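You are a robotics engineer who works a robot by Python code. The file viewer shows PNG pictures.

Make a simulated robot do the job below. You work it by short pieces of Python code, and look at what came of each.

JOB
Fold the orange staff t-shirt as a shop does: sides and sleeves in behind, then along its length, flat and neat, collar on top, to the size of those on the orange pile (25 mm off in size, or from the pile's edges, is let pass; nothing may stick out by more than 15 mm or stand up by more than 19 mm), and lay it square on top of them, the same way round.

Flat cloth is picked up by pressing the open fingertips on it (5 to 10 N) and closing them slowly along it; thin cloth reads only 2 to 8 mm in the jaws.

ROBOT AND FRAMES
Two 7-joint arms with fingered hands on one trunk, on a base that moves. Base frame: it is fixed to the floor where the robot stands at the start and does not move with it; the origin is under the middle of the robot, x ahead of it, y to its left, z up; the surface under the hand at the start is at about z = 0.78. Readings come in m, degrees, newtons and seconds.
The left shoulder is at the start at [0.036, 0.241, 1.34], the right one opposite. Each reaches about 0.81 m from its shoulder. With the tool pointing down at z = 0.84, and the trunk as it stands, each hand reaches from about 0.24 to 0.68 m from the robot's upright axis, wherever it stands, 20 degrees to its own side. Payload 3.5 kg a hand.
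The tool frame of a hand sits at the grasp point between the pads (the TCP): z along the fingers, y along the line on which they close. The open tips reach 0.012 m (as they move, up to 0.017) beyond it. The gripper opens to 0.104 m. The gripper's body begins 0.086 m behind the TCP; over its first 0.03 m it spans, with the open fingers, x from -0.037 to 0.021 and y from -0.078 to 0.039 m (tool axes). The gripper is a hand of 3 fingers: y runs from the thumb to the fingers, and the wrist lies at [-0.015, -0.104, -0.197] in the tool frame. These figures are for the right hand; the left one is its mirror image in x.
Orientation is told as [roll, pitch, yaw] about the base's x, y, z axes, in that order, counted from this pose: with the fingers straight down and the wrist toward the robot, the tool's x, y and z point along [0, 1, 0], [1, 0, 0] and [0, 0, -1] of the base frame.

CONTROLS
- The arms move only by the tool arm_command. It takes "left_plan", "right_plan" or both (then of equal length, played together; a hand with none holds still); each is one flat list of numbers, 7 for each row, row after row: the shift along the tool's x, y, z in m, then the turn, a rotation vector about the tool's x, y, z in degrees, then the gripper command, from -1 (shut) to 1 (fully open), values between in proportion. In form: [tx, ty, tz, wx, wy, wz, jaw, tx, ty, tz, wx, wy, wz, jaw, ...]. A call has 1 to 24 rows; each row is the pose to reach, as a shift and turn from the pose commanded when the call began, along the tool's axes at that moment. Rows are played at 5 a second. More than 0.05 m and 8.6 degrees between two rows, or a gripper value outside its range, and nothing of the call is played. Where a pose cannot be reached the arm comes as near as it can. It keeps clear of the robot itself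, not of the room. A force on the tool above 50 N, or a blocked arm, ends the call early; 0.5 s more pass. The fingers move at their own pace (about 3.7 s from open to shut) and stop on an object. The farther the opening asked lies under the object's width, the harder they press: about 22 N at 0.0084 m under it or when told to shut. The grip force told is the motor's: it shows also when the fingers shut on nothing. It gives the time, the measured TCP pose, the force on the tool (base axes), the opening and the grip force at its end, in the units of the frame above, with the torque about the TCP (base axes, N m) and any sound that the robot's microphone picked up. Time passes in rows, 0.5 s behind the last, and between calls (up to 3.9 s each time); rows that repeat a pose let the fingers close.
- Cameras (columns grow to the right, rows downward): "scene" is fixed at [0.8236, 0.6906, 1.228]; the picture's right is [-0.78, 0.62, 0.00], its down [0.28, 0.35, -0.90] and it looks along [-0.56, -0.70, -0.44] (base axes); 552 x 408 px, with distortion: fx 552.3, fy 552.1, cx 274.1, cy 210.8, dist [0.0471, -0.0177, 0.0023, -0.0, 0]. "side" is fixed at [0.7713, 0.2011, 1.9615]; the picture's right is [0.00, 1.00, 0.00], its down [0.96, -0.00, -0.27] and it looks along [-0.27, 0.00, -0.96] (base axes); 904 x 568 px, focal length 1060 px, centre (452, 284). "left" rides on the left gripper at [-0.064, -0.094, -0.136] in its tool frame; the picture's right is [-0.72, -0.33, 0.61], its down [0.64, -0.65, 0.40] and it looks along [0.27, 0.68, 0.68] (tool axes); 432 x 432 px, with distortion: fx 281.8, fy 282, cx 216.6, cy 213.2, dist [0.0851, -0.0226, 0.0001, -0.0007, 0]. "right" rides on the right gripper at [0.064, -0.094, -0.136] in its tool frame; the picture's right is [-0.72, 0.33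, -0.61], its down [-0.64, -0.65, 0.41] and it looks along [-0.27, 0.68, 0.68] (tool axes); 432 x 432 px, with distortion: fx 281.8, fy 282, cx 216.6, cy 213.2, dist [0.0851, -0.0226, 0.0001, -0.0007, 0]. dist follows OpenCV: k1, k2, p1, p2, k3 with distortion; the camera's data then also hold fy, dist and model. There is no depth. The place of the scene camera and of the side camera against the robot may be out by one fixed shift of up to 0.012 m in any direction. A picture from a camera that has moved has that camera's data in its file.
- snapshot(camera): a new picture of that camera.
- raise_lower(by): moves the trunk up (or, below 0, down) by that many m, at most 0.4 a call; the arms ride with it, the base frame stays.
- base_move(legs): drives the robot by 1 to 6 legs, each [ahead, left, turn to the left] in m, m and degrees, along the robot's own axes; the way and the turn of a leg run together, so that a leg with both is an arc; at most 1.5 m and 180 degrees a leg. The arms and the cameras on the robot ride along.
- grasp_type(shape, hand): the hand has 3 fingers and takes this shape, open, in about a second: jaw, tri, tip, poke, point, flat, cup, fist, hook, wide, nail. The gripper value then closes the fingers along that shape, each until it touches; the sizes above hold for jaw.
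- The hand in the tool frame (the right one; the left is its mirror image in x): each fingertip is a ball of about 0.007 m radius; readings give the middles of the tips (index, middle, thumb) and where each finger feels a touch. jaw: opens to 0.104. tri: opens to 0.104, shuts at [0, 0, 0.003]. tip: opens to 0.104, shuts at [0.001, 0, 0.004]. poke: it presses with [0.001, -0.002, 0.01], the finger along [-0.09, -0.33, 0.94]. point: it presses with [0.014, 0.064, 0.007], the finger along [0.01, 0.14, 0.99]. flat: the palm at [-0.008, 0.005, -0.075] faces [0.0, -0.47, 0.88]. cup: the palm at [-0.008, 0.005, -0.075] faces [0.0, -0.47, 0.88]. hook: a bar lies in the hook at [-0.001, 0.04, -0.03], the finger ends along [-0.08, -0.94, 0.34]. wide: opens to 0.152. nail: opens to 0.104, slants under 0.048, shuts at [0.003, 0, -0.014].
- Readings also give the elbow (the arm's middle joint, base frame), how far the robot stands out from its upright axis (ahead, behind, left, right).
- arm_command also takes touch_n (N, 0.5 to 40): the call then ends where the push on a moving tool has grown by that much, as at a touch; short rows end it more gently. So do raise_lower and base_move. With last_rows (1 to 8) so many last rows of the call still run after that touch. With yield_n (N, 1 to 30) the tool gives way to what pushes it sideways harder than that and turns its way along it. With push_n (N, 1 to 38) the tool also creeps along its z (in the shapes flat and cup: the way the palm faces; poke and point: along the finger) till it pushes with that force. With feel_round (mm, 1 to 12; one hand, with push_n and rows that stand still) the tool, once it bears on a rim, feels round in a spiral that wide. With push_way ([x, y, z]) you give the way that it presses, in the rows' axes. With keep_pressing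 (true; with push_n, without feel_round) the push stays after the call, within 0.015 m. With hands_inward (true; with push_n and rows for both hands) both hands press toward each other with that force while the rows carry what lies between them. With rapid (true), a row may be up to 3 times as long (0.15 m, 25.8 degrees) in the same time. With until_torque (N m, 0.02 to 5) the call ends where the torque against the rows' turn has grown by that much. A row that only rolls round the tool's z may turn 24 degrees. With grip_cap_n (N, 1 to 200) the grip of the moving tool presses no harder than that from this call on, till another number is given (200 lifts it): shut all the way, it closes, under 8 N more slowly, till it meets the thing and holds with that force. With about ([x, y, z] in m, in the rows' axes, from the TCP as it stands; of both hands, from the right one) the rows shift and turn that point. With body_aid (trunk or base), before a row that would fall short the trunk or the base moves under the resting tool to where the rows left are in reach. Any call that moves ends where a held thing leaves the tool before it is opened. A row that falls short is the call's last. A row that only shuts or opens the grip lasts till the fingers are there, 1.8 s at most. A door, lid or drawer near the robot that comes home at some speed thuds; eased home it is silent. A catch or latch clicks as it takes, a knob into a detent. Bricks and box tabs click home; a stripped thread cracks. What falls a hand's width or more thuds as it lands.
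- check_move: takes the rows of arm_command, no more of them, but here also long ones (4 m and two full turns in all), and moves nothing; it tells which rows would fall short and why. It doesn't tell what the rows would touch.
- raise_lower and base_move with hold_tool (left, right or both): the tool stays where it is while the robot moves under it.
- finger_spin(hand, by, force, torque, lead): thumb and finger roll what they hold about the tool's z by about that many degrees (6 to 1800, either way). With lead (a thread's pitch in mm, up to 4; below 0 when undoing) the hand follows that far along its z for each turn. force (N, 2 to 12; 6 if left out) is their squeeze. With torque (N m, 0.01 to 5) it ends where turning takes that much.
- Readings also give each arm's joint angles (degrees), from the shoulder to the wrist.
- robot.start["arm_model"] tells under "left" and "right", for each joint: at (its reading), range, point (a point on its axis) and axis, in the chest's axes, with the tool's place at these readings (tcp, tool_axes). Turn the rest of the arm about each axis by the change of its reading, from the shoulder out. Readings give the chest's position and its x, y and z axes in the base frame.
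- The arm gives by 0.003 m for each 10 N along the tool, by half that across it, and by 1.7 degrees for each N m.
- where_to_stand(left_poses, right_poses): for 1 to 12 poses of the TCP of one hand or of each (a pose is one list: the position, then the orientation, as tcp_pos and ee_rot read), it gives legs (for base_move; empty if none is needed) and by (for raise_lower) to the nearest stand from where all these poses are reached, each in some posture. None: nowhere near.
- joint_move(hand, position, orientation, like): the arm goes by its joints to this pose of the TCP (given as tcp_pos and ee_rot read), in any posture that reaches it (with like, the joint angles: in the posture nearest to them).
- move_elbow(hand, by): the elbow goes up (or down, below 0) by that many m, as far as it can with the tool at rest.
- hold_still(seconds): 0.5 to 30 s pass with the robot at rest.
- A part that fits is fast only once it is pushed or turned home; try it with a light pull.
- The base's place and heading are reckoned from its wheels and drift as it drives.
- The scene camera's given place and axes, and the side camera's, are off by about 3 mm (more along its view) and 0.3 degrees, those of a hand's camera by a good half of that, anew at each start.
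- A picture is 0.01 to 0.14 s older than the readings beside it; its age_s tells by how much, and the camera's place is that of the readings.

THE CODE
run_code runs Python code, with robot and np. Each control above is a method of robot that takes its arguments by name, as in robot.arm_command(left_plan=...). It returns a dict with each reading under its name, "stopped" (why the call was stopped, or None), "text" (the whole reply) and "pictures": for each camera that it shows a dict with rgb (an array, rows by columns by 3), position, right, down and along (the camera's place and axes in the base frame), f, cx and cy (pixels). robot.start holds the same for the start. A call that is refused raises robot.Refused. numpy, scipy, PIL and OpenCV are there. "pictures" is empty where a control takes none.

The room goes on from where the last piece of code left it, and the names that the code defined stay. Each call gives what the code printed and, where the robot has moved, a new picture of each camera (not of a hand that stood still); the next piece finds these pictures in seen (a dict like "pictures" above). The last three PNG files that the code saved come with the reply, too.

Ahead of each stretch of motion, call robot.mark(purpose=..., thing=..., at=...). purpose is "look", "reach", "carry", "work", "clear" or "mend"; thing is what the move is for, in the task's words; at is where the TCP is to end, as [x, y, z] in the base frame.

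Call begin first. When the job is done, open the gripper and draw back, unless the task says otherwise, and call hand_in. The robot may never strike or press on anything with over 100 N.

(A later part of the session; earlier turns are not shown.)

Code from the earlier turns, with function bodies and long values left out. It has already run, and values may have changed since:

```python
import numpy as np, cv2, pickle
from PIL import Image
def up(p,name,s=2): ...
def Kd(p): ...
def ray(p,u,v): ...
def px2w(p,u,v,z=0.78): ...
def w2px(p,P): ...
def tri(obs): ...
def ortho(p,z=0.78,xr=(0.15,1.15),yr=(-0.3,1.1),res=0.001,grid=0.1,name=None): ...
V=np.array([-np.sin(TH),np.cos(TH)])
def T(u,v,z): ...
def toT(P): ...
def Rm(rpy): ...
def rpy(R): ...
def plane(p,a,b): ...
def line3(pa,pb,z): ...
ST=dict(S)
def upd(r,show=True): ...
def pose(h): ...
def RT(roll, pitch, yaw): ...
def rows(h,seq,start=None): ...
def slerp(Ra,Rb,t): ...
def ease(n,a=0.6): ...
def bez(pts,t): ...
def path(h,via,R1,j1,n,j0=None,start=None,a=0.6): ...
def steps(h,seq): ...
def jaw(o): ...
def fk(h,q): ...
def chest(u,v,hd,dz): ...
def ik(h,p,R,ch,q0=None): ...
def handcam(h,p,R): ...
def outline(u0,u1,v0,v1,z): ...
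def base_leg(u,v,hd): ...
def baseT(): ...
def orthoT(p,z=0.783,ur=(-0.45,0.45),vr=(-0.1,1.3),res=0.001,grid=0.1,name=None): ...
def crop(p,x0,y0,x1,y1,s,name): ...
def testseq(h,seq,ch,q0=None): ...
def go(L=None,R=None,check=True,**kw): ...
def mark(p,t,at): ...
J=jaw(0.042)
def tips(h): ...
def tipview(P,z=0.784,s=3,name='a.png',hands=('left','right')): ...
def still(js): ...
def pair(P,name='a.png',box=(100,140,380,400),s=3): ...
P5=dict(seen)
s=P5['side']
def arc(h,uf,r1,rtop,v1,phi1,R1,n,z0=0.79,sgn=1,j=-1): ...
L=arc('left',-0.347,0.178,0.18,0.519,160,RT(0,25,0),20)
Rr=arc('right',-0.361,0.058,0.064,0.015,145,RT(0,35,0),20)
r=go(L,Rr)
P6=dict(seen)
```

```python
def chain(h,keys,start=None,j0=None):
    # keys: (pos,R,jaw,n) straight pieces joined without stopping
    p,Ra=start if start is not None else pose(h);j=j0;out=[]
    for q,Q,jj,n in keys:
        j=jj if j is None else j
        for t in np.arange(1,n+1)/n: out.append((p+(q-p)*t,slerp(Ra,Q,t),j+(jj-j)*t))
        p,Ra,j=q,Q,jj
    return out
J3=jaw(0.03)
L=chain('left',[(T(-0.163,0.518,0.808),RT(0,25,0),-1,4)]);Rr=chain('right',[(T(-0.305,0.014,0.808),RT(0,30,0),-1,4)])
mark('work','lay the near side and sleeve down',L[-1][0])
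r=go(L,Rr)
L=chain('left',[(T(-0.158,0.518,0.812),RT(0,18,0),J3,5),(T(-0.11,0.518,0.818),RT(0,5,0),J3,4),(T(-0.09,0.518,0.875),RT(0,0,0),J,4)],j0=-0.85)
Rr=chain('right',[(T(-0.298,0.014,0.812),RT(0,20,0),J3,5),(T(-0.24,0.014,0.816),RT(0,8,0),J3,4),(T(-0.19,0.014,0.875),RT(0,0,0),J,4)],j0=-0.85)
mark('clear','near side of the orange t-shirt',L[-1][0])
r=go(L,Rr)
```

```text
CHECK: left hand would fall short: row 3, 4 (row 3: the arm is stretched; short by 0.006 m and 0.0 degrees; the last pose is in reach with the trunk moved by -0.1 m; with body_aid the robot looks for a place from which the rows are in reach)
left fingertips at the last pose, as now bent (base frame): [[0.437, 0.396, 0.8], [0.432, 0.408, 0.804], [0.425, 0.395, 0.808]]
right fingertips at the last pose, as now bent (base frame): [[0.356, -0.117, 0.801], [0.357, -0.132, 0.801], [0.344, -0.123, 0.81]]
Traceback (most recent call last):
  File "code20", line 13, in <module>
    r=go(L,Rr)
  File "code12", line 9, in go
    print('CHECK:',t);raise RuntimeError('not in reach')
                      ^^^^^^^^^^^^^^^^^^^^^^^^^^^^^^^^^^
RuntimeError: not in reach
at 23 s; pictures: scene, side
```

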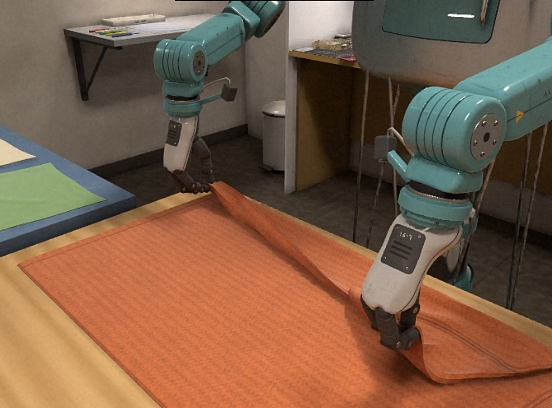

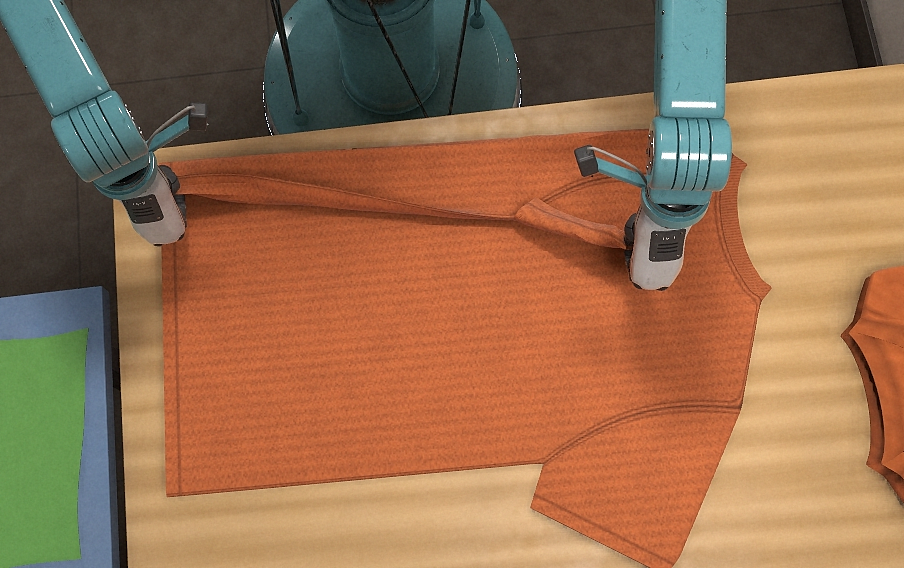

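```python
L=chain('left',[(T(-0.165,0.518,0.809),RT(0,17,0),-1,4)]);Rr=chain('right',[(T(-0.305,0.014,0.808),RT(0,30,0),-1,4)])
L+=chain('left',[(T(-0.16,0.518,0.812),RT(0,12,0),J3,5),(T(-0.115,0.518,0.818),RT(0,0,0),J3,4),(T(-0.09,0.518,0.875),RT(0,0,0),J,4)],start=L[-1][:2],j0=-0.85)
Rr+=chain('right',[(T(-0.298,0.014,0.812),RT(0,20,0),J3,5),(T(-0.24,0.014,0.816),RT(0,8,0),J3,4),(T(-0.19,0.014,0.875),RT(0,0,0),J,4)],start=Rr[-1][:2],j0=-0.85)
print(robot.check_move(left_plan=rows('left',L),right_plan=rows('right',Rr))['text'])
mark('work','lay the near side and sleeve down',L[3][0])
r=go(L[:4],Rr[:4])
mark('clear','near side of the orange t-shirt',L[-1][0])
r=go(L[4:],Rr[4:])
```

```text
every row is in reach
left fingertips at the last pose, as now bent (base frame): [[0.512, 0.405, 0.871], [0.506, 0.417, 0.873], [0.498, 0.404, 0.873]]
right fingertips at the last pose, as now bent (base frame): [[0.472, -0.103, 0.872], [0.474, -0.118, 0.872], [0.458, -0.109, 0.874]]
t 24.7 stopped None
  left T [-0.165  0.518  0.809] rot [0.2, 17.1, 7.0] F [0.0, -0.7, 0.0] open 0.0019 gf 21.8
  right T [-0.305  0.014  0.808] rot [0.0, 30.2, 6.9] F [-1.1, 0.0, 0.6] open 0.0059 gf 21.9
t 27.8 stopped None
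  left T [-0.09   0.519  0.876] rot [-0.3, 0.2, 6.9] F [0.3, 0.2, -0.5] open 0.0418 gf 0.1
  right T [-0.19   0.014  0.876] rot [0.0, -0.1, 6.9] F [-0.4, -0.4, -0.6] open 0.0403 gf 0.1
at 28 s; pictures: scene, right, left, side
```

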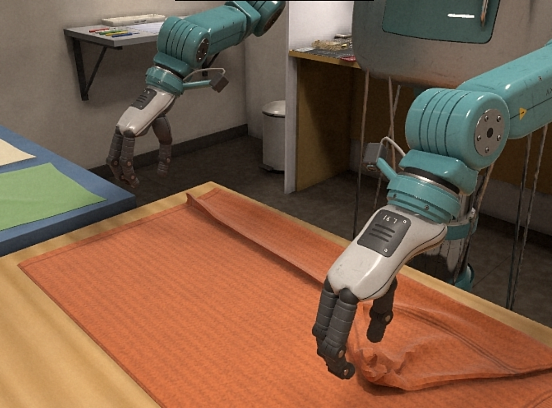

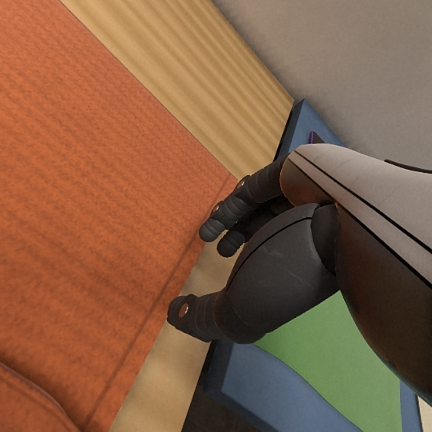

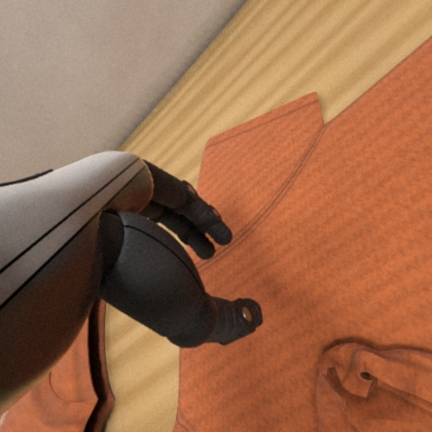

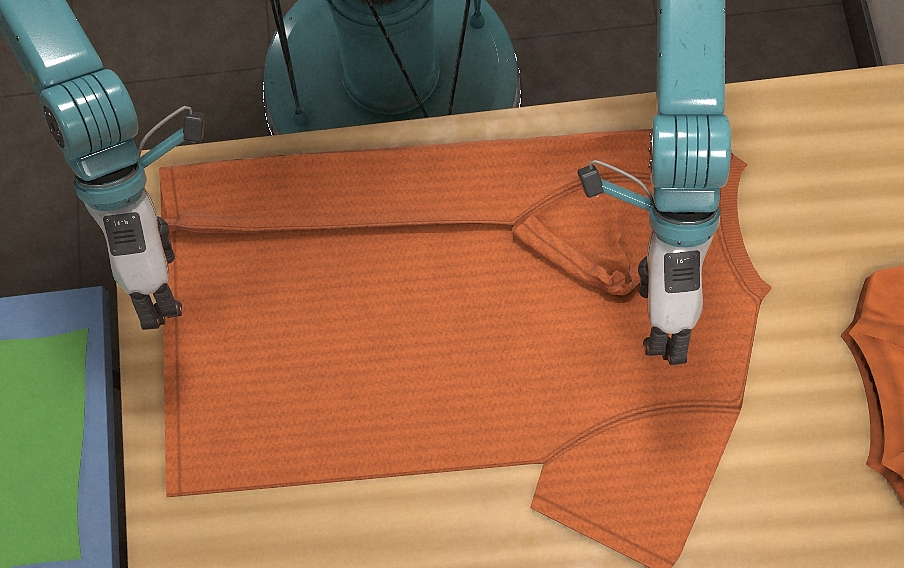

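```python
P7=dict(seen)
crop(P7['scene'],170,170,552,408,4,'a.png')
crop(P7['side'],490,160,690,320,7,'b.png')
crop(P7['left'],290,310,432,432,8,'c.png')
```

```text
at 28 s; pictures: a.png, b.png, c.png
```

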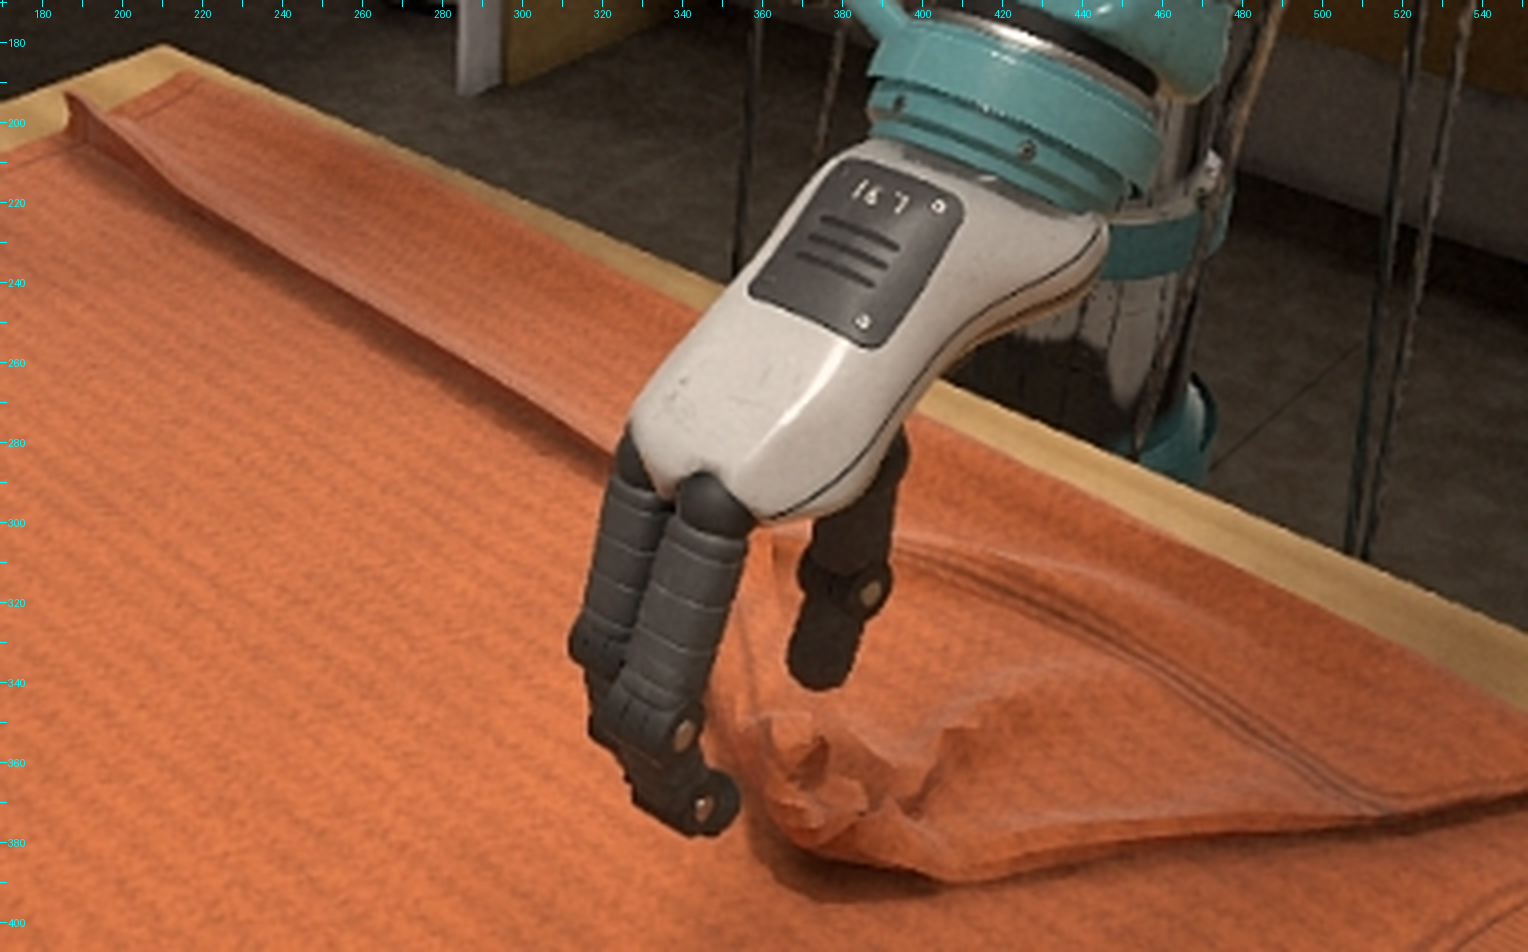

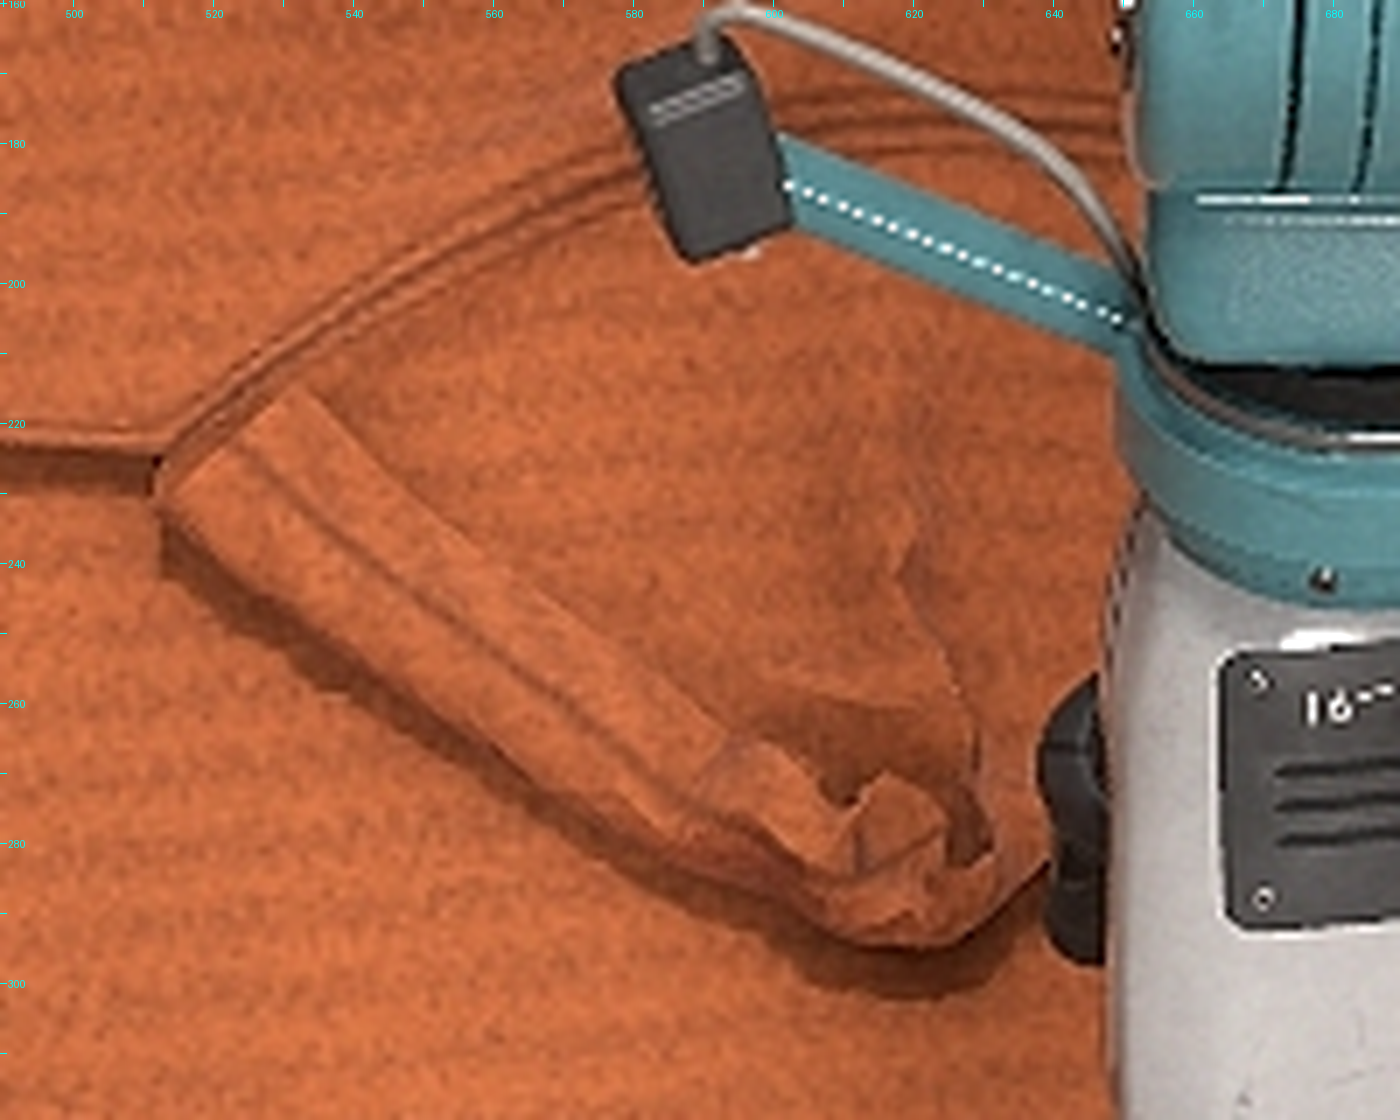

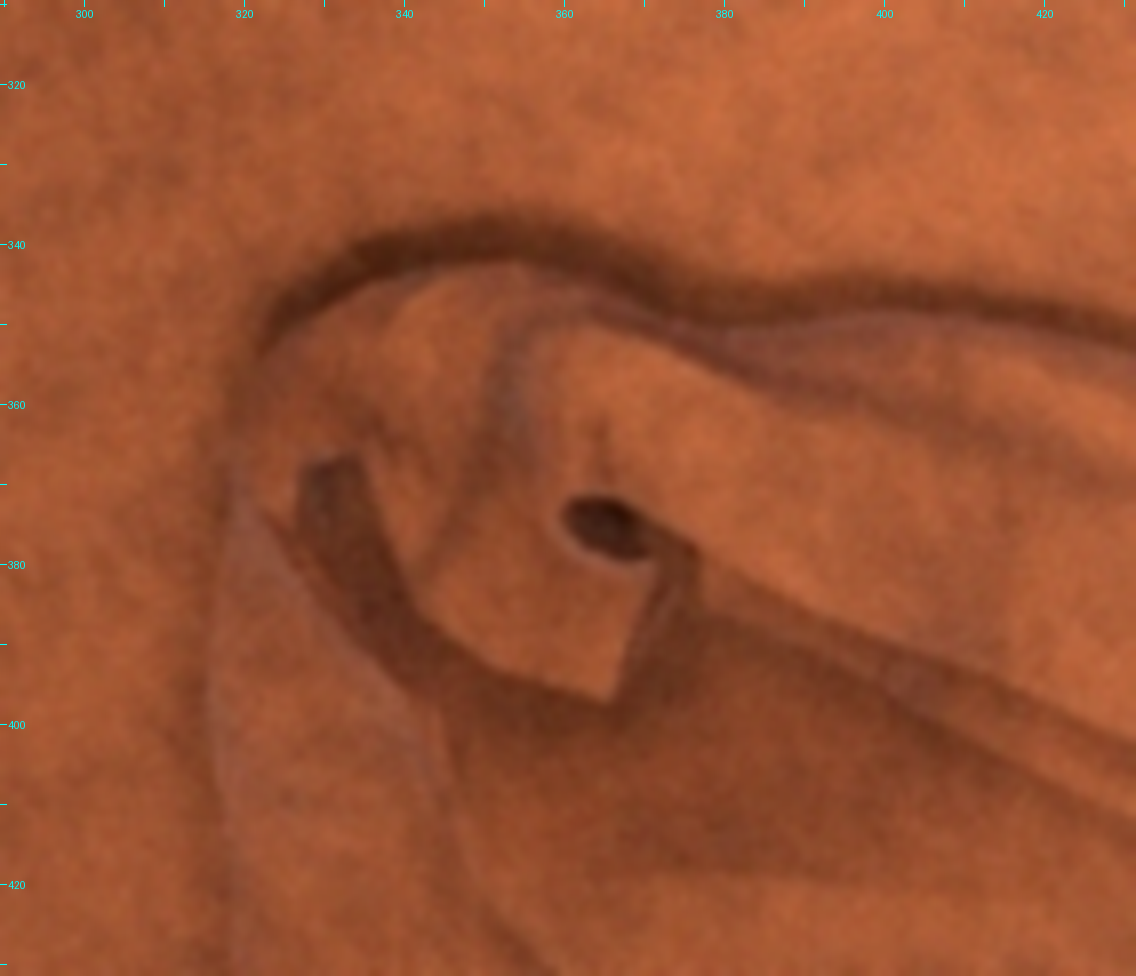

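```python
q={c:robot.snapshot(camera=c)['pictures'][c] for c in ('side','scene','left','right')}
print({c:float(np.abs(cv2.GaussianBlur(q[c]['rgb'],(0,0),1.5).astype(int)-cv2.GaussianBlur(P7[c]['rgb'],(0,0),1.5)).max()) for c in q})
# side camera shift against the hand cameras
SH=np.r_[-0.005*V,0]
def fix(P):
    P=dict(P)
    if 'side' in P and not P['side'].get('fixed'):
        s=dict(P['side']);s['position']=s['position']+SH;s['fixed']=1;P['side']=s
    return P
P7=fix(q)
def trT(*obs):
    X,e=tri([(o[0],o[1],o[2]) for o in obs]);return toT(X),np.round(e,4)
print('tip corner',trT((P7['side'],616,269.5),(P7['left'],366,397)),trT((P7['side'],611,283),(P7['left'],366,397)))
print('loop',trT((P7['side'],610,274),(P7['left'],363,375)))
print('cuff corner',trT((P7['side'],532,215),(P7['scene'],362,303)))
print('hem corner',trT((P7['side'],163,219),(P7['scene'],186,192)))
for z in (0.79,0.80,0.81):
    ims=[orthoT(P7[c],z=z,ur=(-0.3,-0.1),vr=(0.36,0.62),res=0.0005,grid=0.05) for c in ('side','left','scene')]
    Image.fromarray(np.hstack(ims)).save('z%d.png'%round(z*1000))
```

```text
{'side': 5.0, 'scene': 4.0, 'left': 9.0, 'right': 31.0}
tip corner (array([-0.165,  0.505,  0.807]), array([0., 0.])) (array([-0.161,  0.509,  0.768]), array([0.005, 0.005]))
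loop (array([-0.158,  0.496,  0.818]), array([0.001, 0.001]))
cuff corner (array([-0.247,  0.421,  0.793]), array([0.001, 0.001]))
hem corner (array([-0.287, -0.004,  0.807]), array([0.002, 0.002]))
at 28 s; pictures: z790.png, z800.png, z810.png
```

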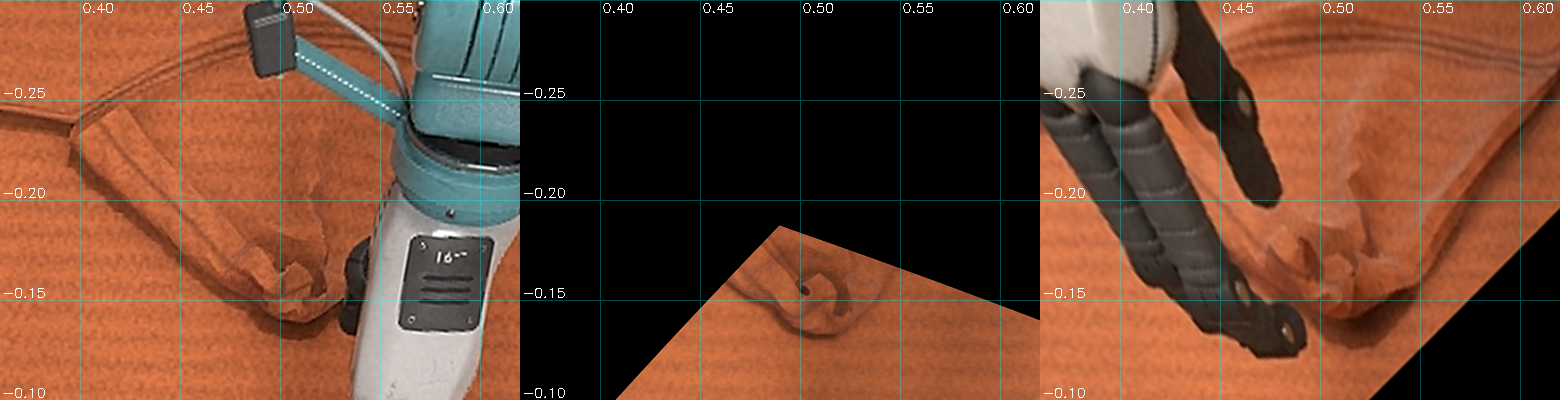

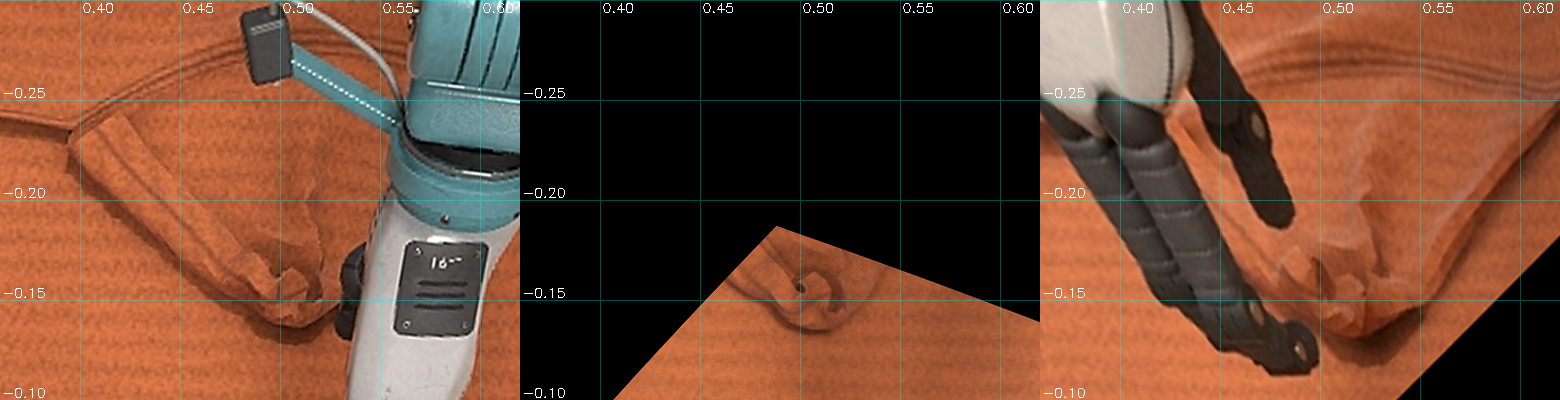

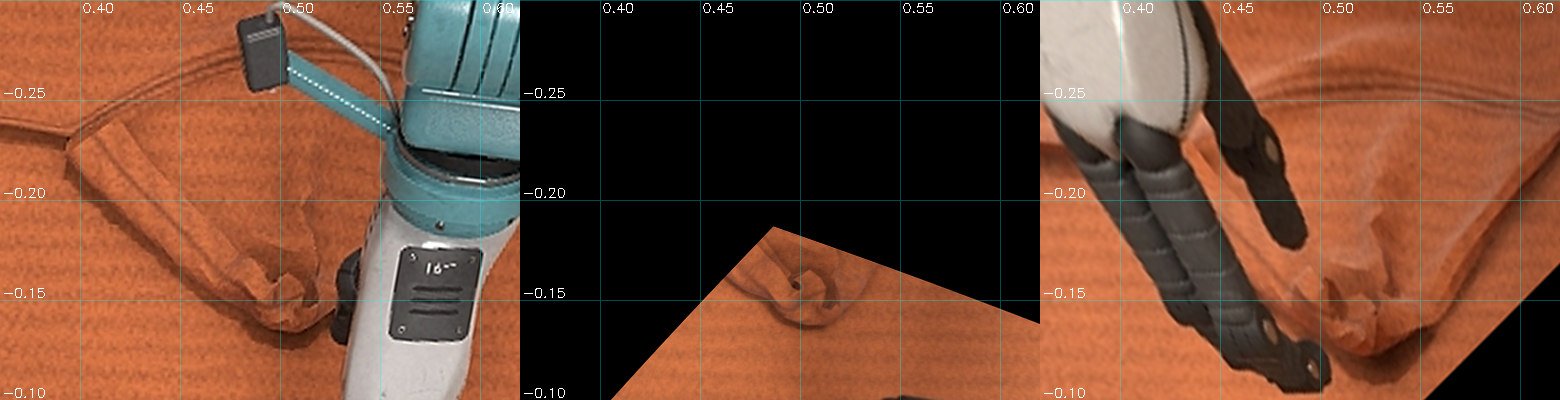

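```python
def thumbpose(u,v,z,o,yaw,lift=0.004):
    d=o+0.015;pit=-np.degrees(np.arcsin((lift+0.0012)/d));R=RT(0,pit,yaw)
    return T(u,v,z)-R@np.array([0,-d/2,0.0027]),R,jaw(o)
aL=thumbpose(-0.238,0.501,0.801,0.02,-33,0.003);aR=thumbpose(-0.345,0.005,0.801,0.02,0,0.003)
L=path('left',[T(-0.22,0.5,0.885),aL[0]+[0,0,0.05],aL[0]],aL[1],aL[2],10,j0=J)
Rr=path('right',[T(-0.32,0.005,0.885),aR[0]+[0,0,0.05],aR[0]],aR[1],aR[2],10,j0=J)
print(steps('left',L),steps('right',Rr))
mark('mend','curled cuff and hem corner of the orange t-shirt',aL[0])
r=go(L,Rr)
r=upd(robot.arm_command(left_plan=still([aL[2]]*6),right_plan=still([aR[2]]*6),push_n=3))
for h in ('left','right'):print([toT(t).round(4) for t in tips(h)])
```

```text
(np.float64(0.028), np.float64(4.5)) (np.float64(0.028), np.float64(0.9))
t 30.3 stopped None
  left T [-0.223  0.491  0.804] rot [0.1, -6.8, -25.7] F [-0.2, 0.0, 0.1] open 0.0214 gf 0.0
  right T [-0.328  0.005  0.805] rot [-0.1, -6.8, 7.0] F [0.9, -0.3, 0.1] open 0.0198 gf 0.0
t 32.0 stopped None
  left T [-0.223  0.491  0.798] rot [0.1, -6.8, -25.7] F [0.0, 0.1, 0.0] open 0.0214 gf 0.0
  right T [-0.327  0.006  0.798] rot [-0.1, -6.8, 7.0] F [0.4, -0.7, 1.3] open 0.0192 gf 0.0
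[array([-0.211,  0.477,  0.796]), array([-0.202,  0.491,  0.797]), array([-0.236,  0.5  ,  0.793])]
[array([-0.31 ,  0.012,  0.796]), array([-0.31 , -0.005,  0.796]), array([-0.345,  0.006,  0.794])]
at 32 s; pictures: scene, right, left, side
```

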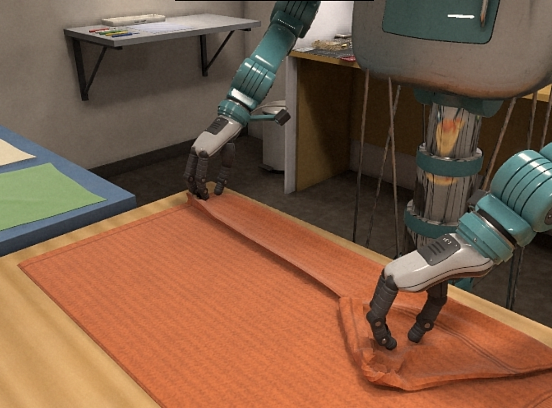

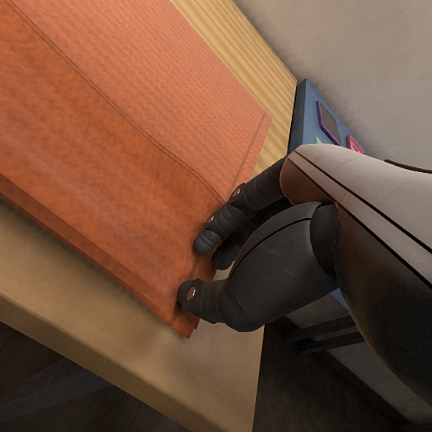

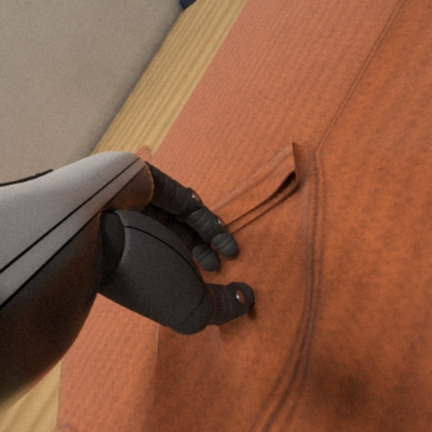

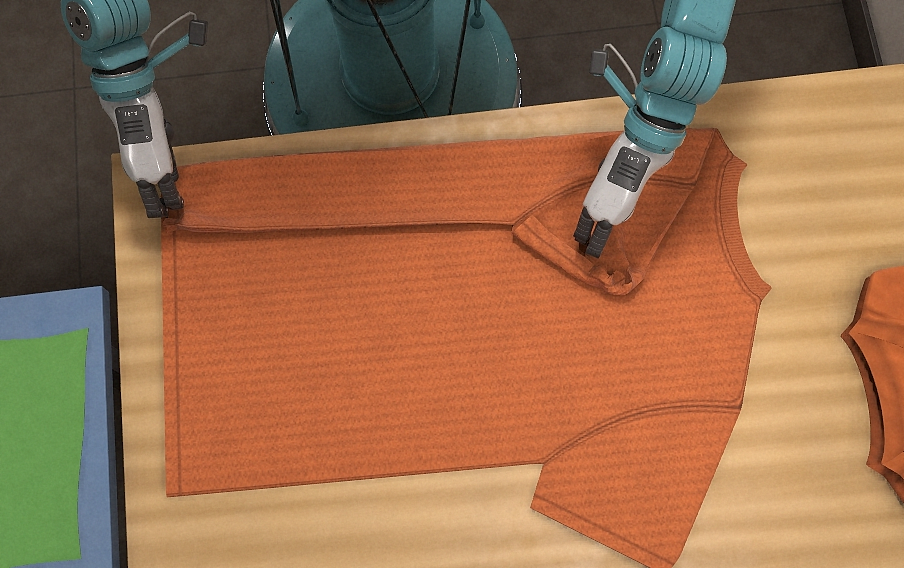

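```python
def spread(h,yaw,o0,o1,n,pre=4,lift0=0.003,lift1=0.002):
    th=toT(tips(h)[2]);p,R=pose(h);b=thumbpose(*th,o0,yaw,lift0);off=p-b[0]
    out=[(p,R,jaw(o0))]*pre
    for t in np.arange(1,n+1)/n:
        a=thumbpose(*th,o0+(o1-o0)*t,yaw,lift0+(lift1-lift0)*t);out.append((a[0]+off,a[1],a[2]))
    return out
L=spread('left',-33,0.02,0.104,18);Rr=spread('right',0,0.02,0.092,18)
mark('mend','smooth out the cuff and hem corner',L[-1][0])
r=go(L,Rr,push_n=3)
for h in ('left','right'):print([toT(t).round(4) for t in tips(h)])
```

```text
t 36.9 stopped None
  left T [-0.188  0.468  0.793] rot [0.1, -1.6, -26.2] F [-0.6, 0.5, -0.1] open 0.098 gf 0.0
  right T [-0.291  0.005  0.795] rot [0.0, -1.9, 6.8] F [0.8, -0.4, 2.4] open 0.0921 gf 0.0
[array([-0.141,  0.429,  0.793]), array([-0.132,  0.445,  0.791]), array([-0.24 ,  0.501,  0.792])]
[array([-0.237,  0.011,  0.793]), array([-0.238, -0.006,  0.793]), array([-0.347,  0.005,  0.791])]
at 37 s; pictures: scene, right, left, side
```

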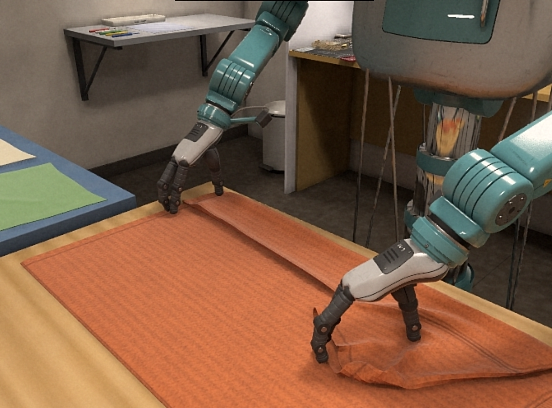

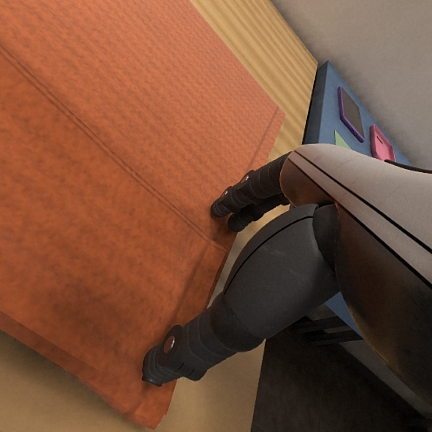

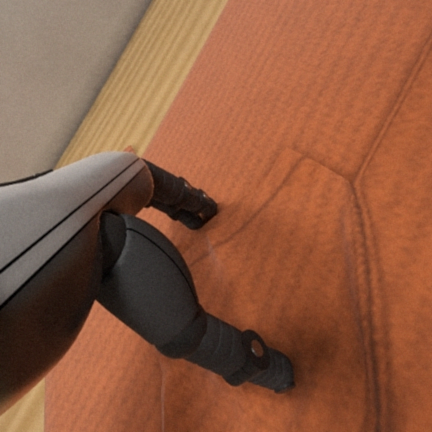

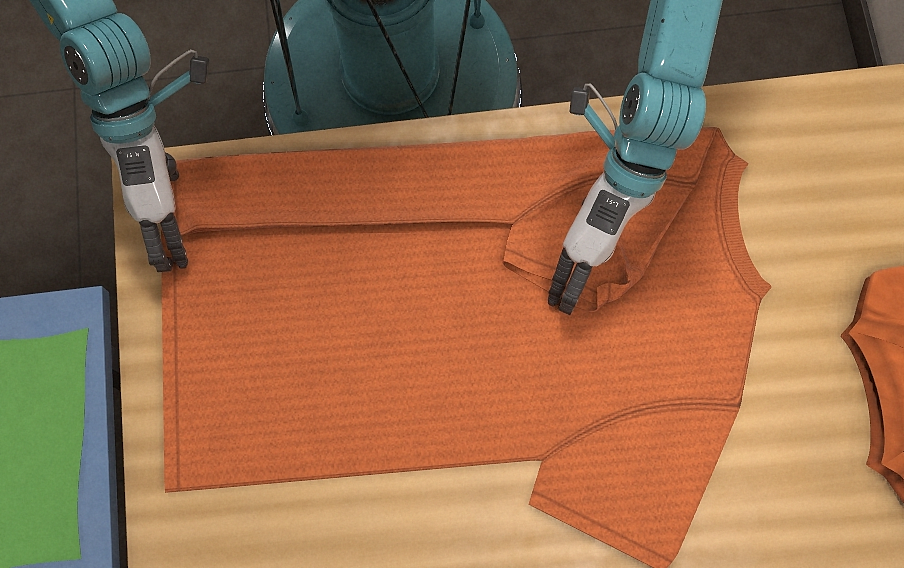

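```python
P8=fix(seen)
crop(P8['scene'],170,170,552,408,4,'a.png')
crop(P8['side'],490,180,690,340,7,'b.png')
orthoT(P8['side'],z=0.787,vr=(-0.1,0.8),ur=(-0.45,0.2),res=0.0007,grid=0.05,name='c.png')
```

```text
at 37 s; pictures: a.png, b.png, c.png
```

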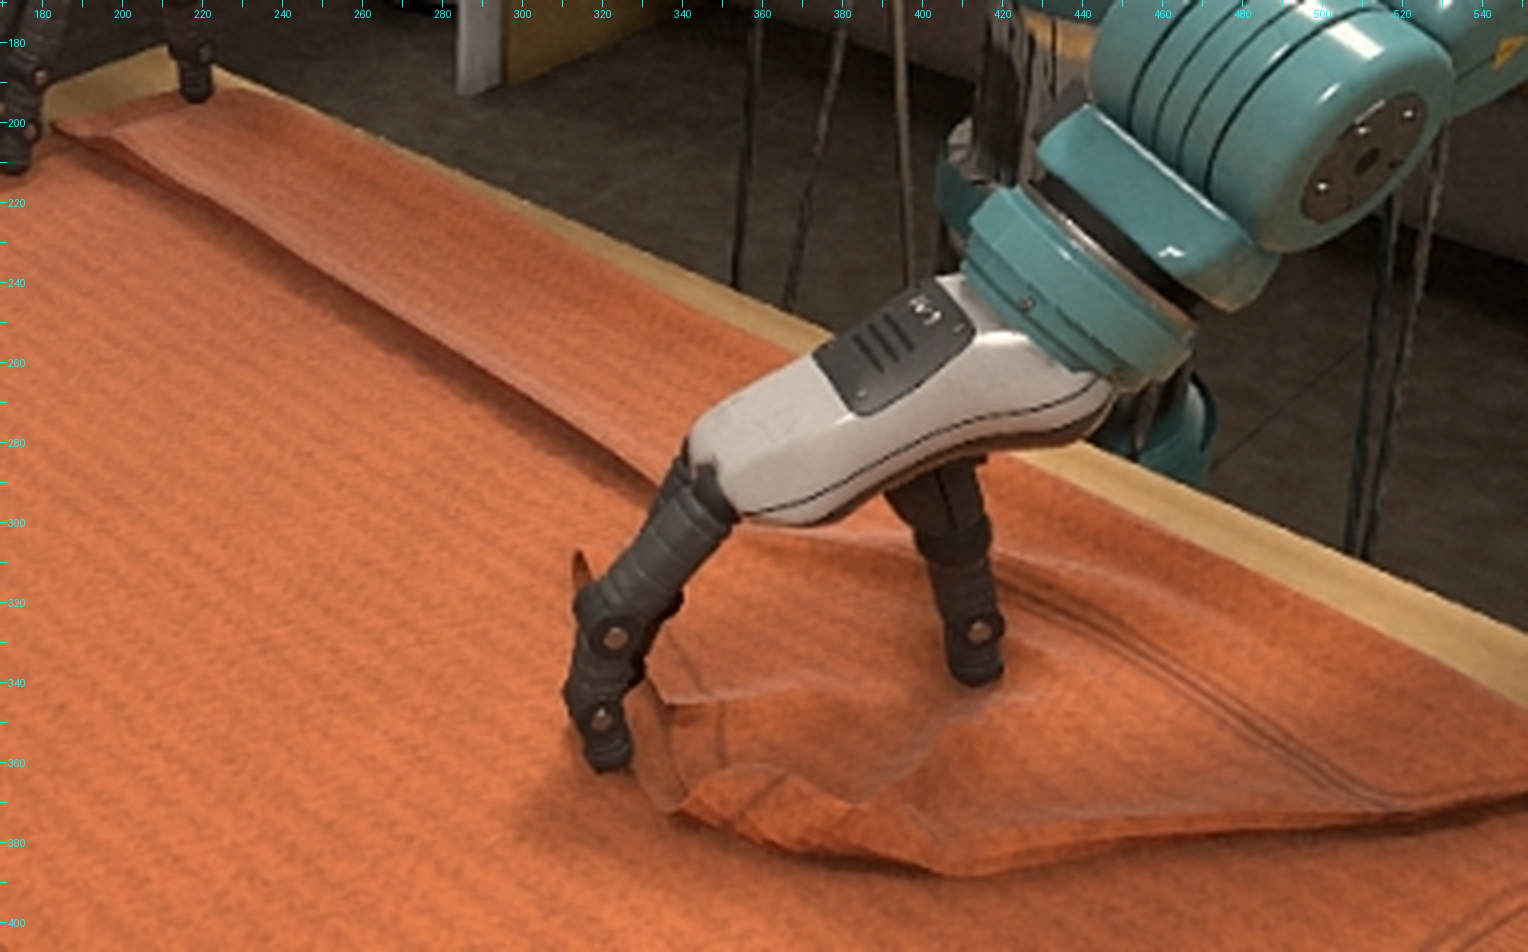

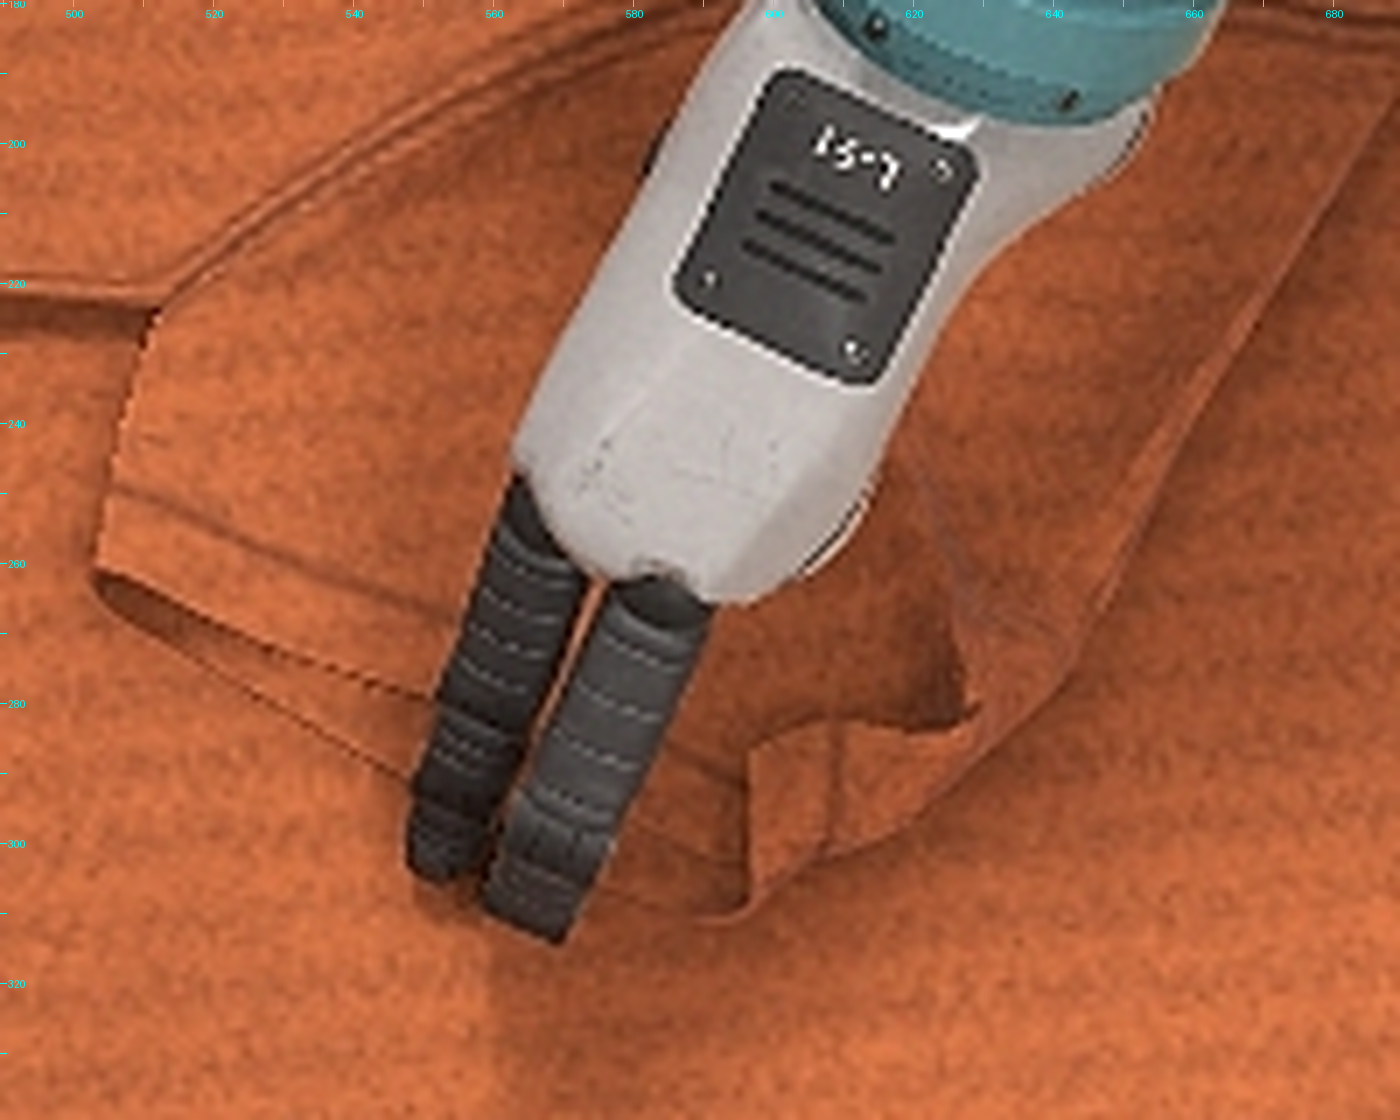

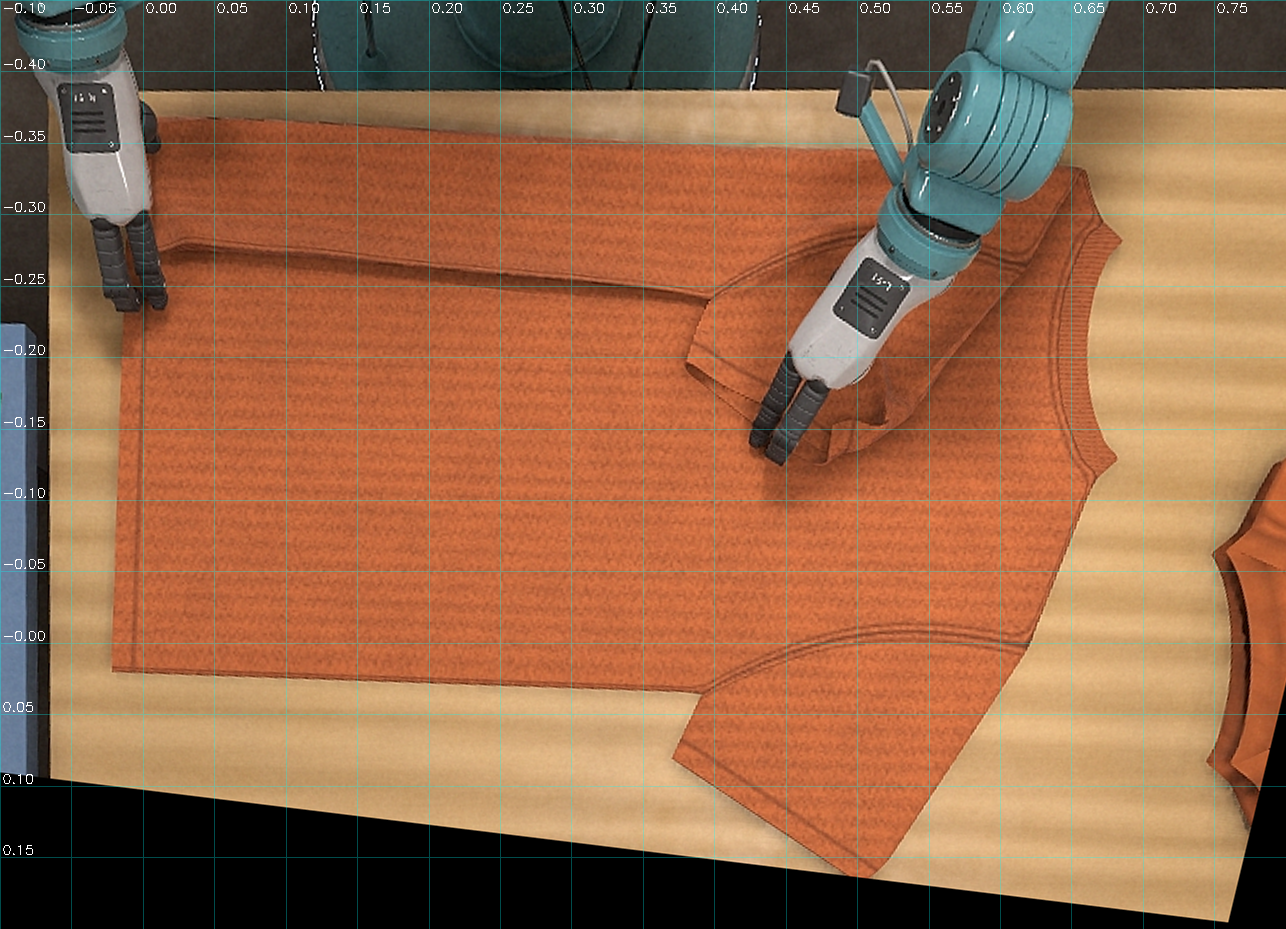

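```python
aL=thumbpose(-0.208,0.481,0.795,0.02,15,0.003)
p0,_=pose('left')
L=path('left',[p0+[0,0,0.05],aL[0]+[0,0,0.055],aL[0]],aL[1],aL[2],15,j0=jaw(0.09),a=0.3)
p0,_=pose('right')
Rr=path('right',[p0+[0,0,0.08],T(-0.22,0.0,0.93),T(-0.13,0.0,0.95)],RT(0,0,0),J,15,j0=jaw(0.09),a=0.3)
print(steps('left',L),steps('right',Rr))
mark('mend','folded tip of the near sleeve',aL[0])
r=go(L,Rr)
print([toT(t).round(4) for t in tips('left')])
L=spread('left',15,0.02,0.10,17,pre=5)
r=go(L,None,push_n=4)
print([toT(t).round(4) for t in tips('left')])
```

```text
(np.float64(0.008), np.float64(3.8)) (np.float64(0.019), np.float64(0.1))
t 41.0 stopped None
  left T [-0.191  0.485  0.8  ] rot [0.0, -6.8, 22.2] F [-0.4, -0.2, 0.3] open 0.0205 gf 4.4
  right T [-0.129  0.     0.95 ] rot [0.1, -0.1, 7.1] F [-0.2, 0.7, 0.6] open 0.0428 gf 0.0
[array([-0.175,  0.484,  0.798]), array([-0.178,  0.501,  0.799]), array([-0.205,  0.481,  0.796])]
t 45.9 stopped None
  left T [-0.151  0.495  0.796] rot [0.0, -1.7, 21.8] F [-0.9, 0.4, 0.1] open 0.1017 gf 0.1
  right T [-0.13 -0.    0.95] rot [0.1, -0.2, 7.0] F [0.2, 0.8, 0.4] open 0.0428 gf 0.1
[array([-0.095,  0.505,  0.795]), array([-0.1  ,  0.52 ,  0.793]), array([-0.207,  0.48 ,  0.792])]
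at 46 s; pictures: scene, right, left, side
```

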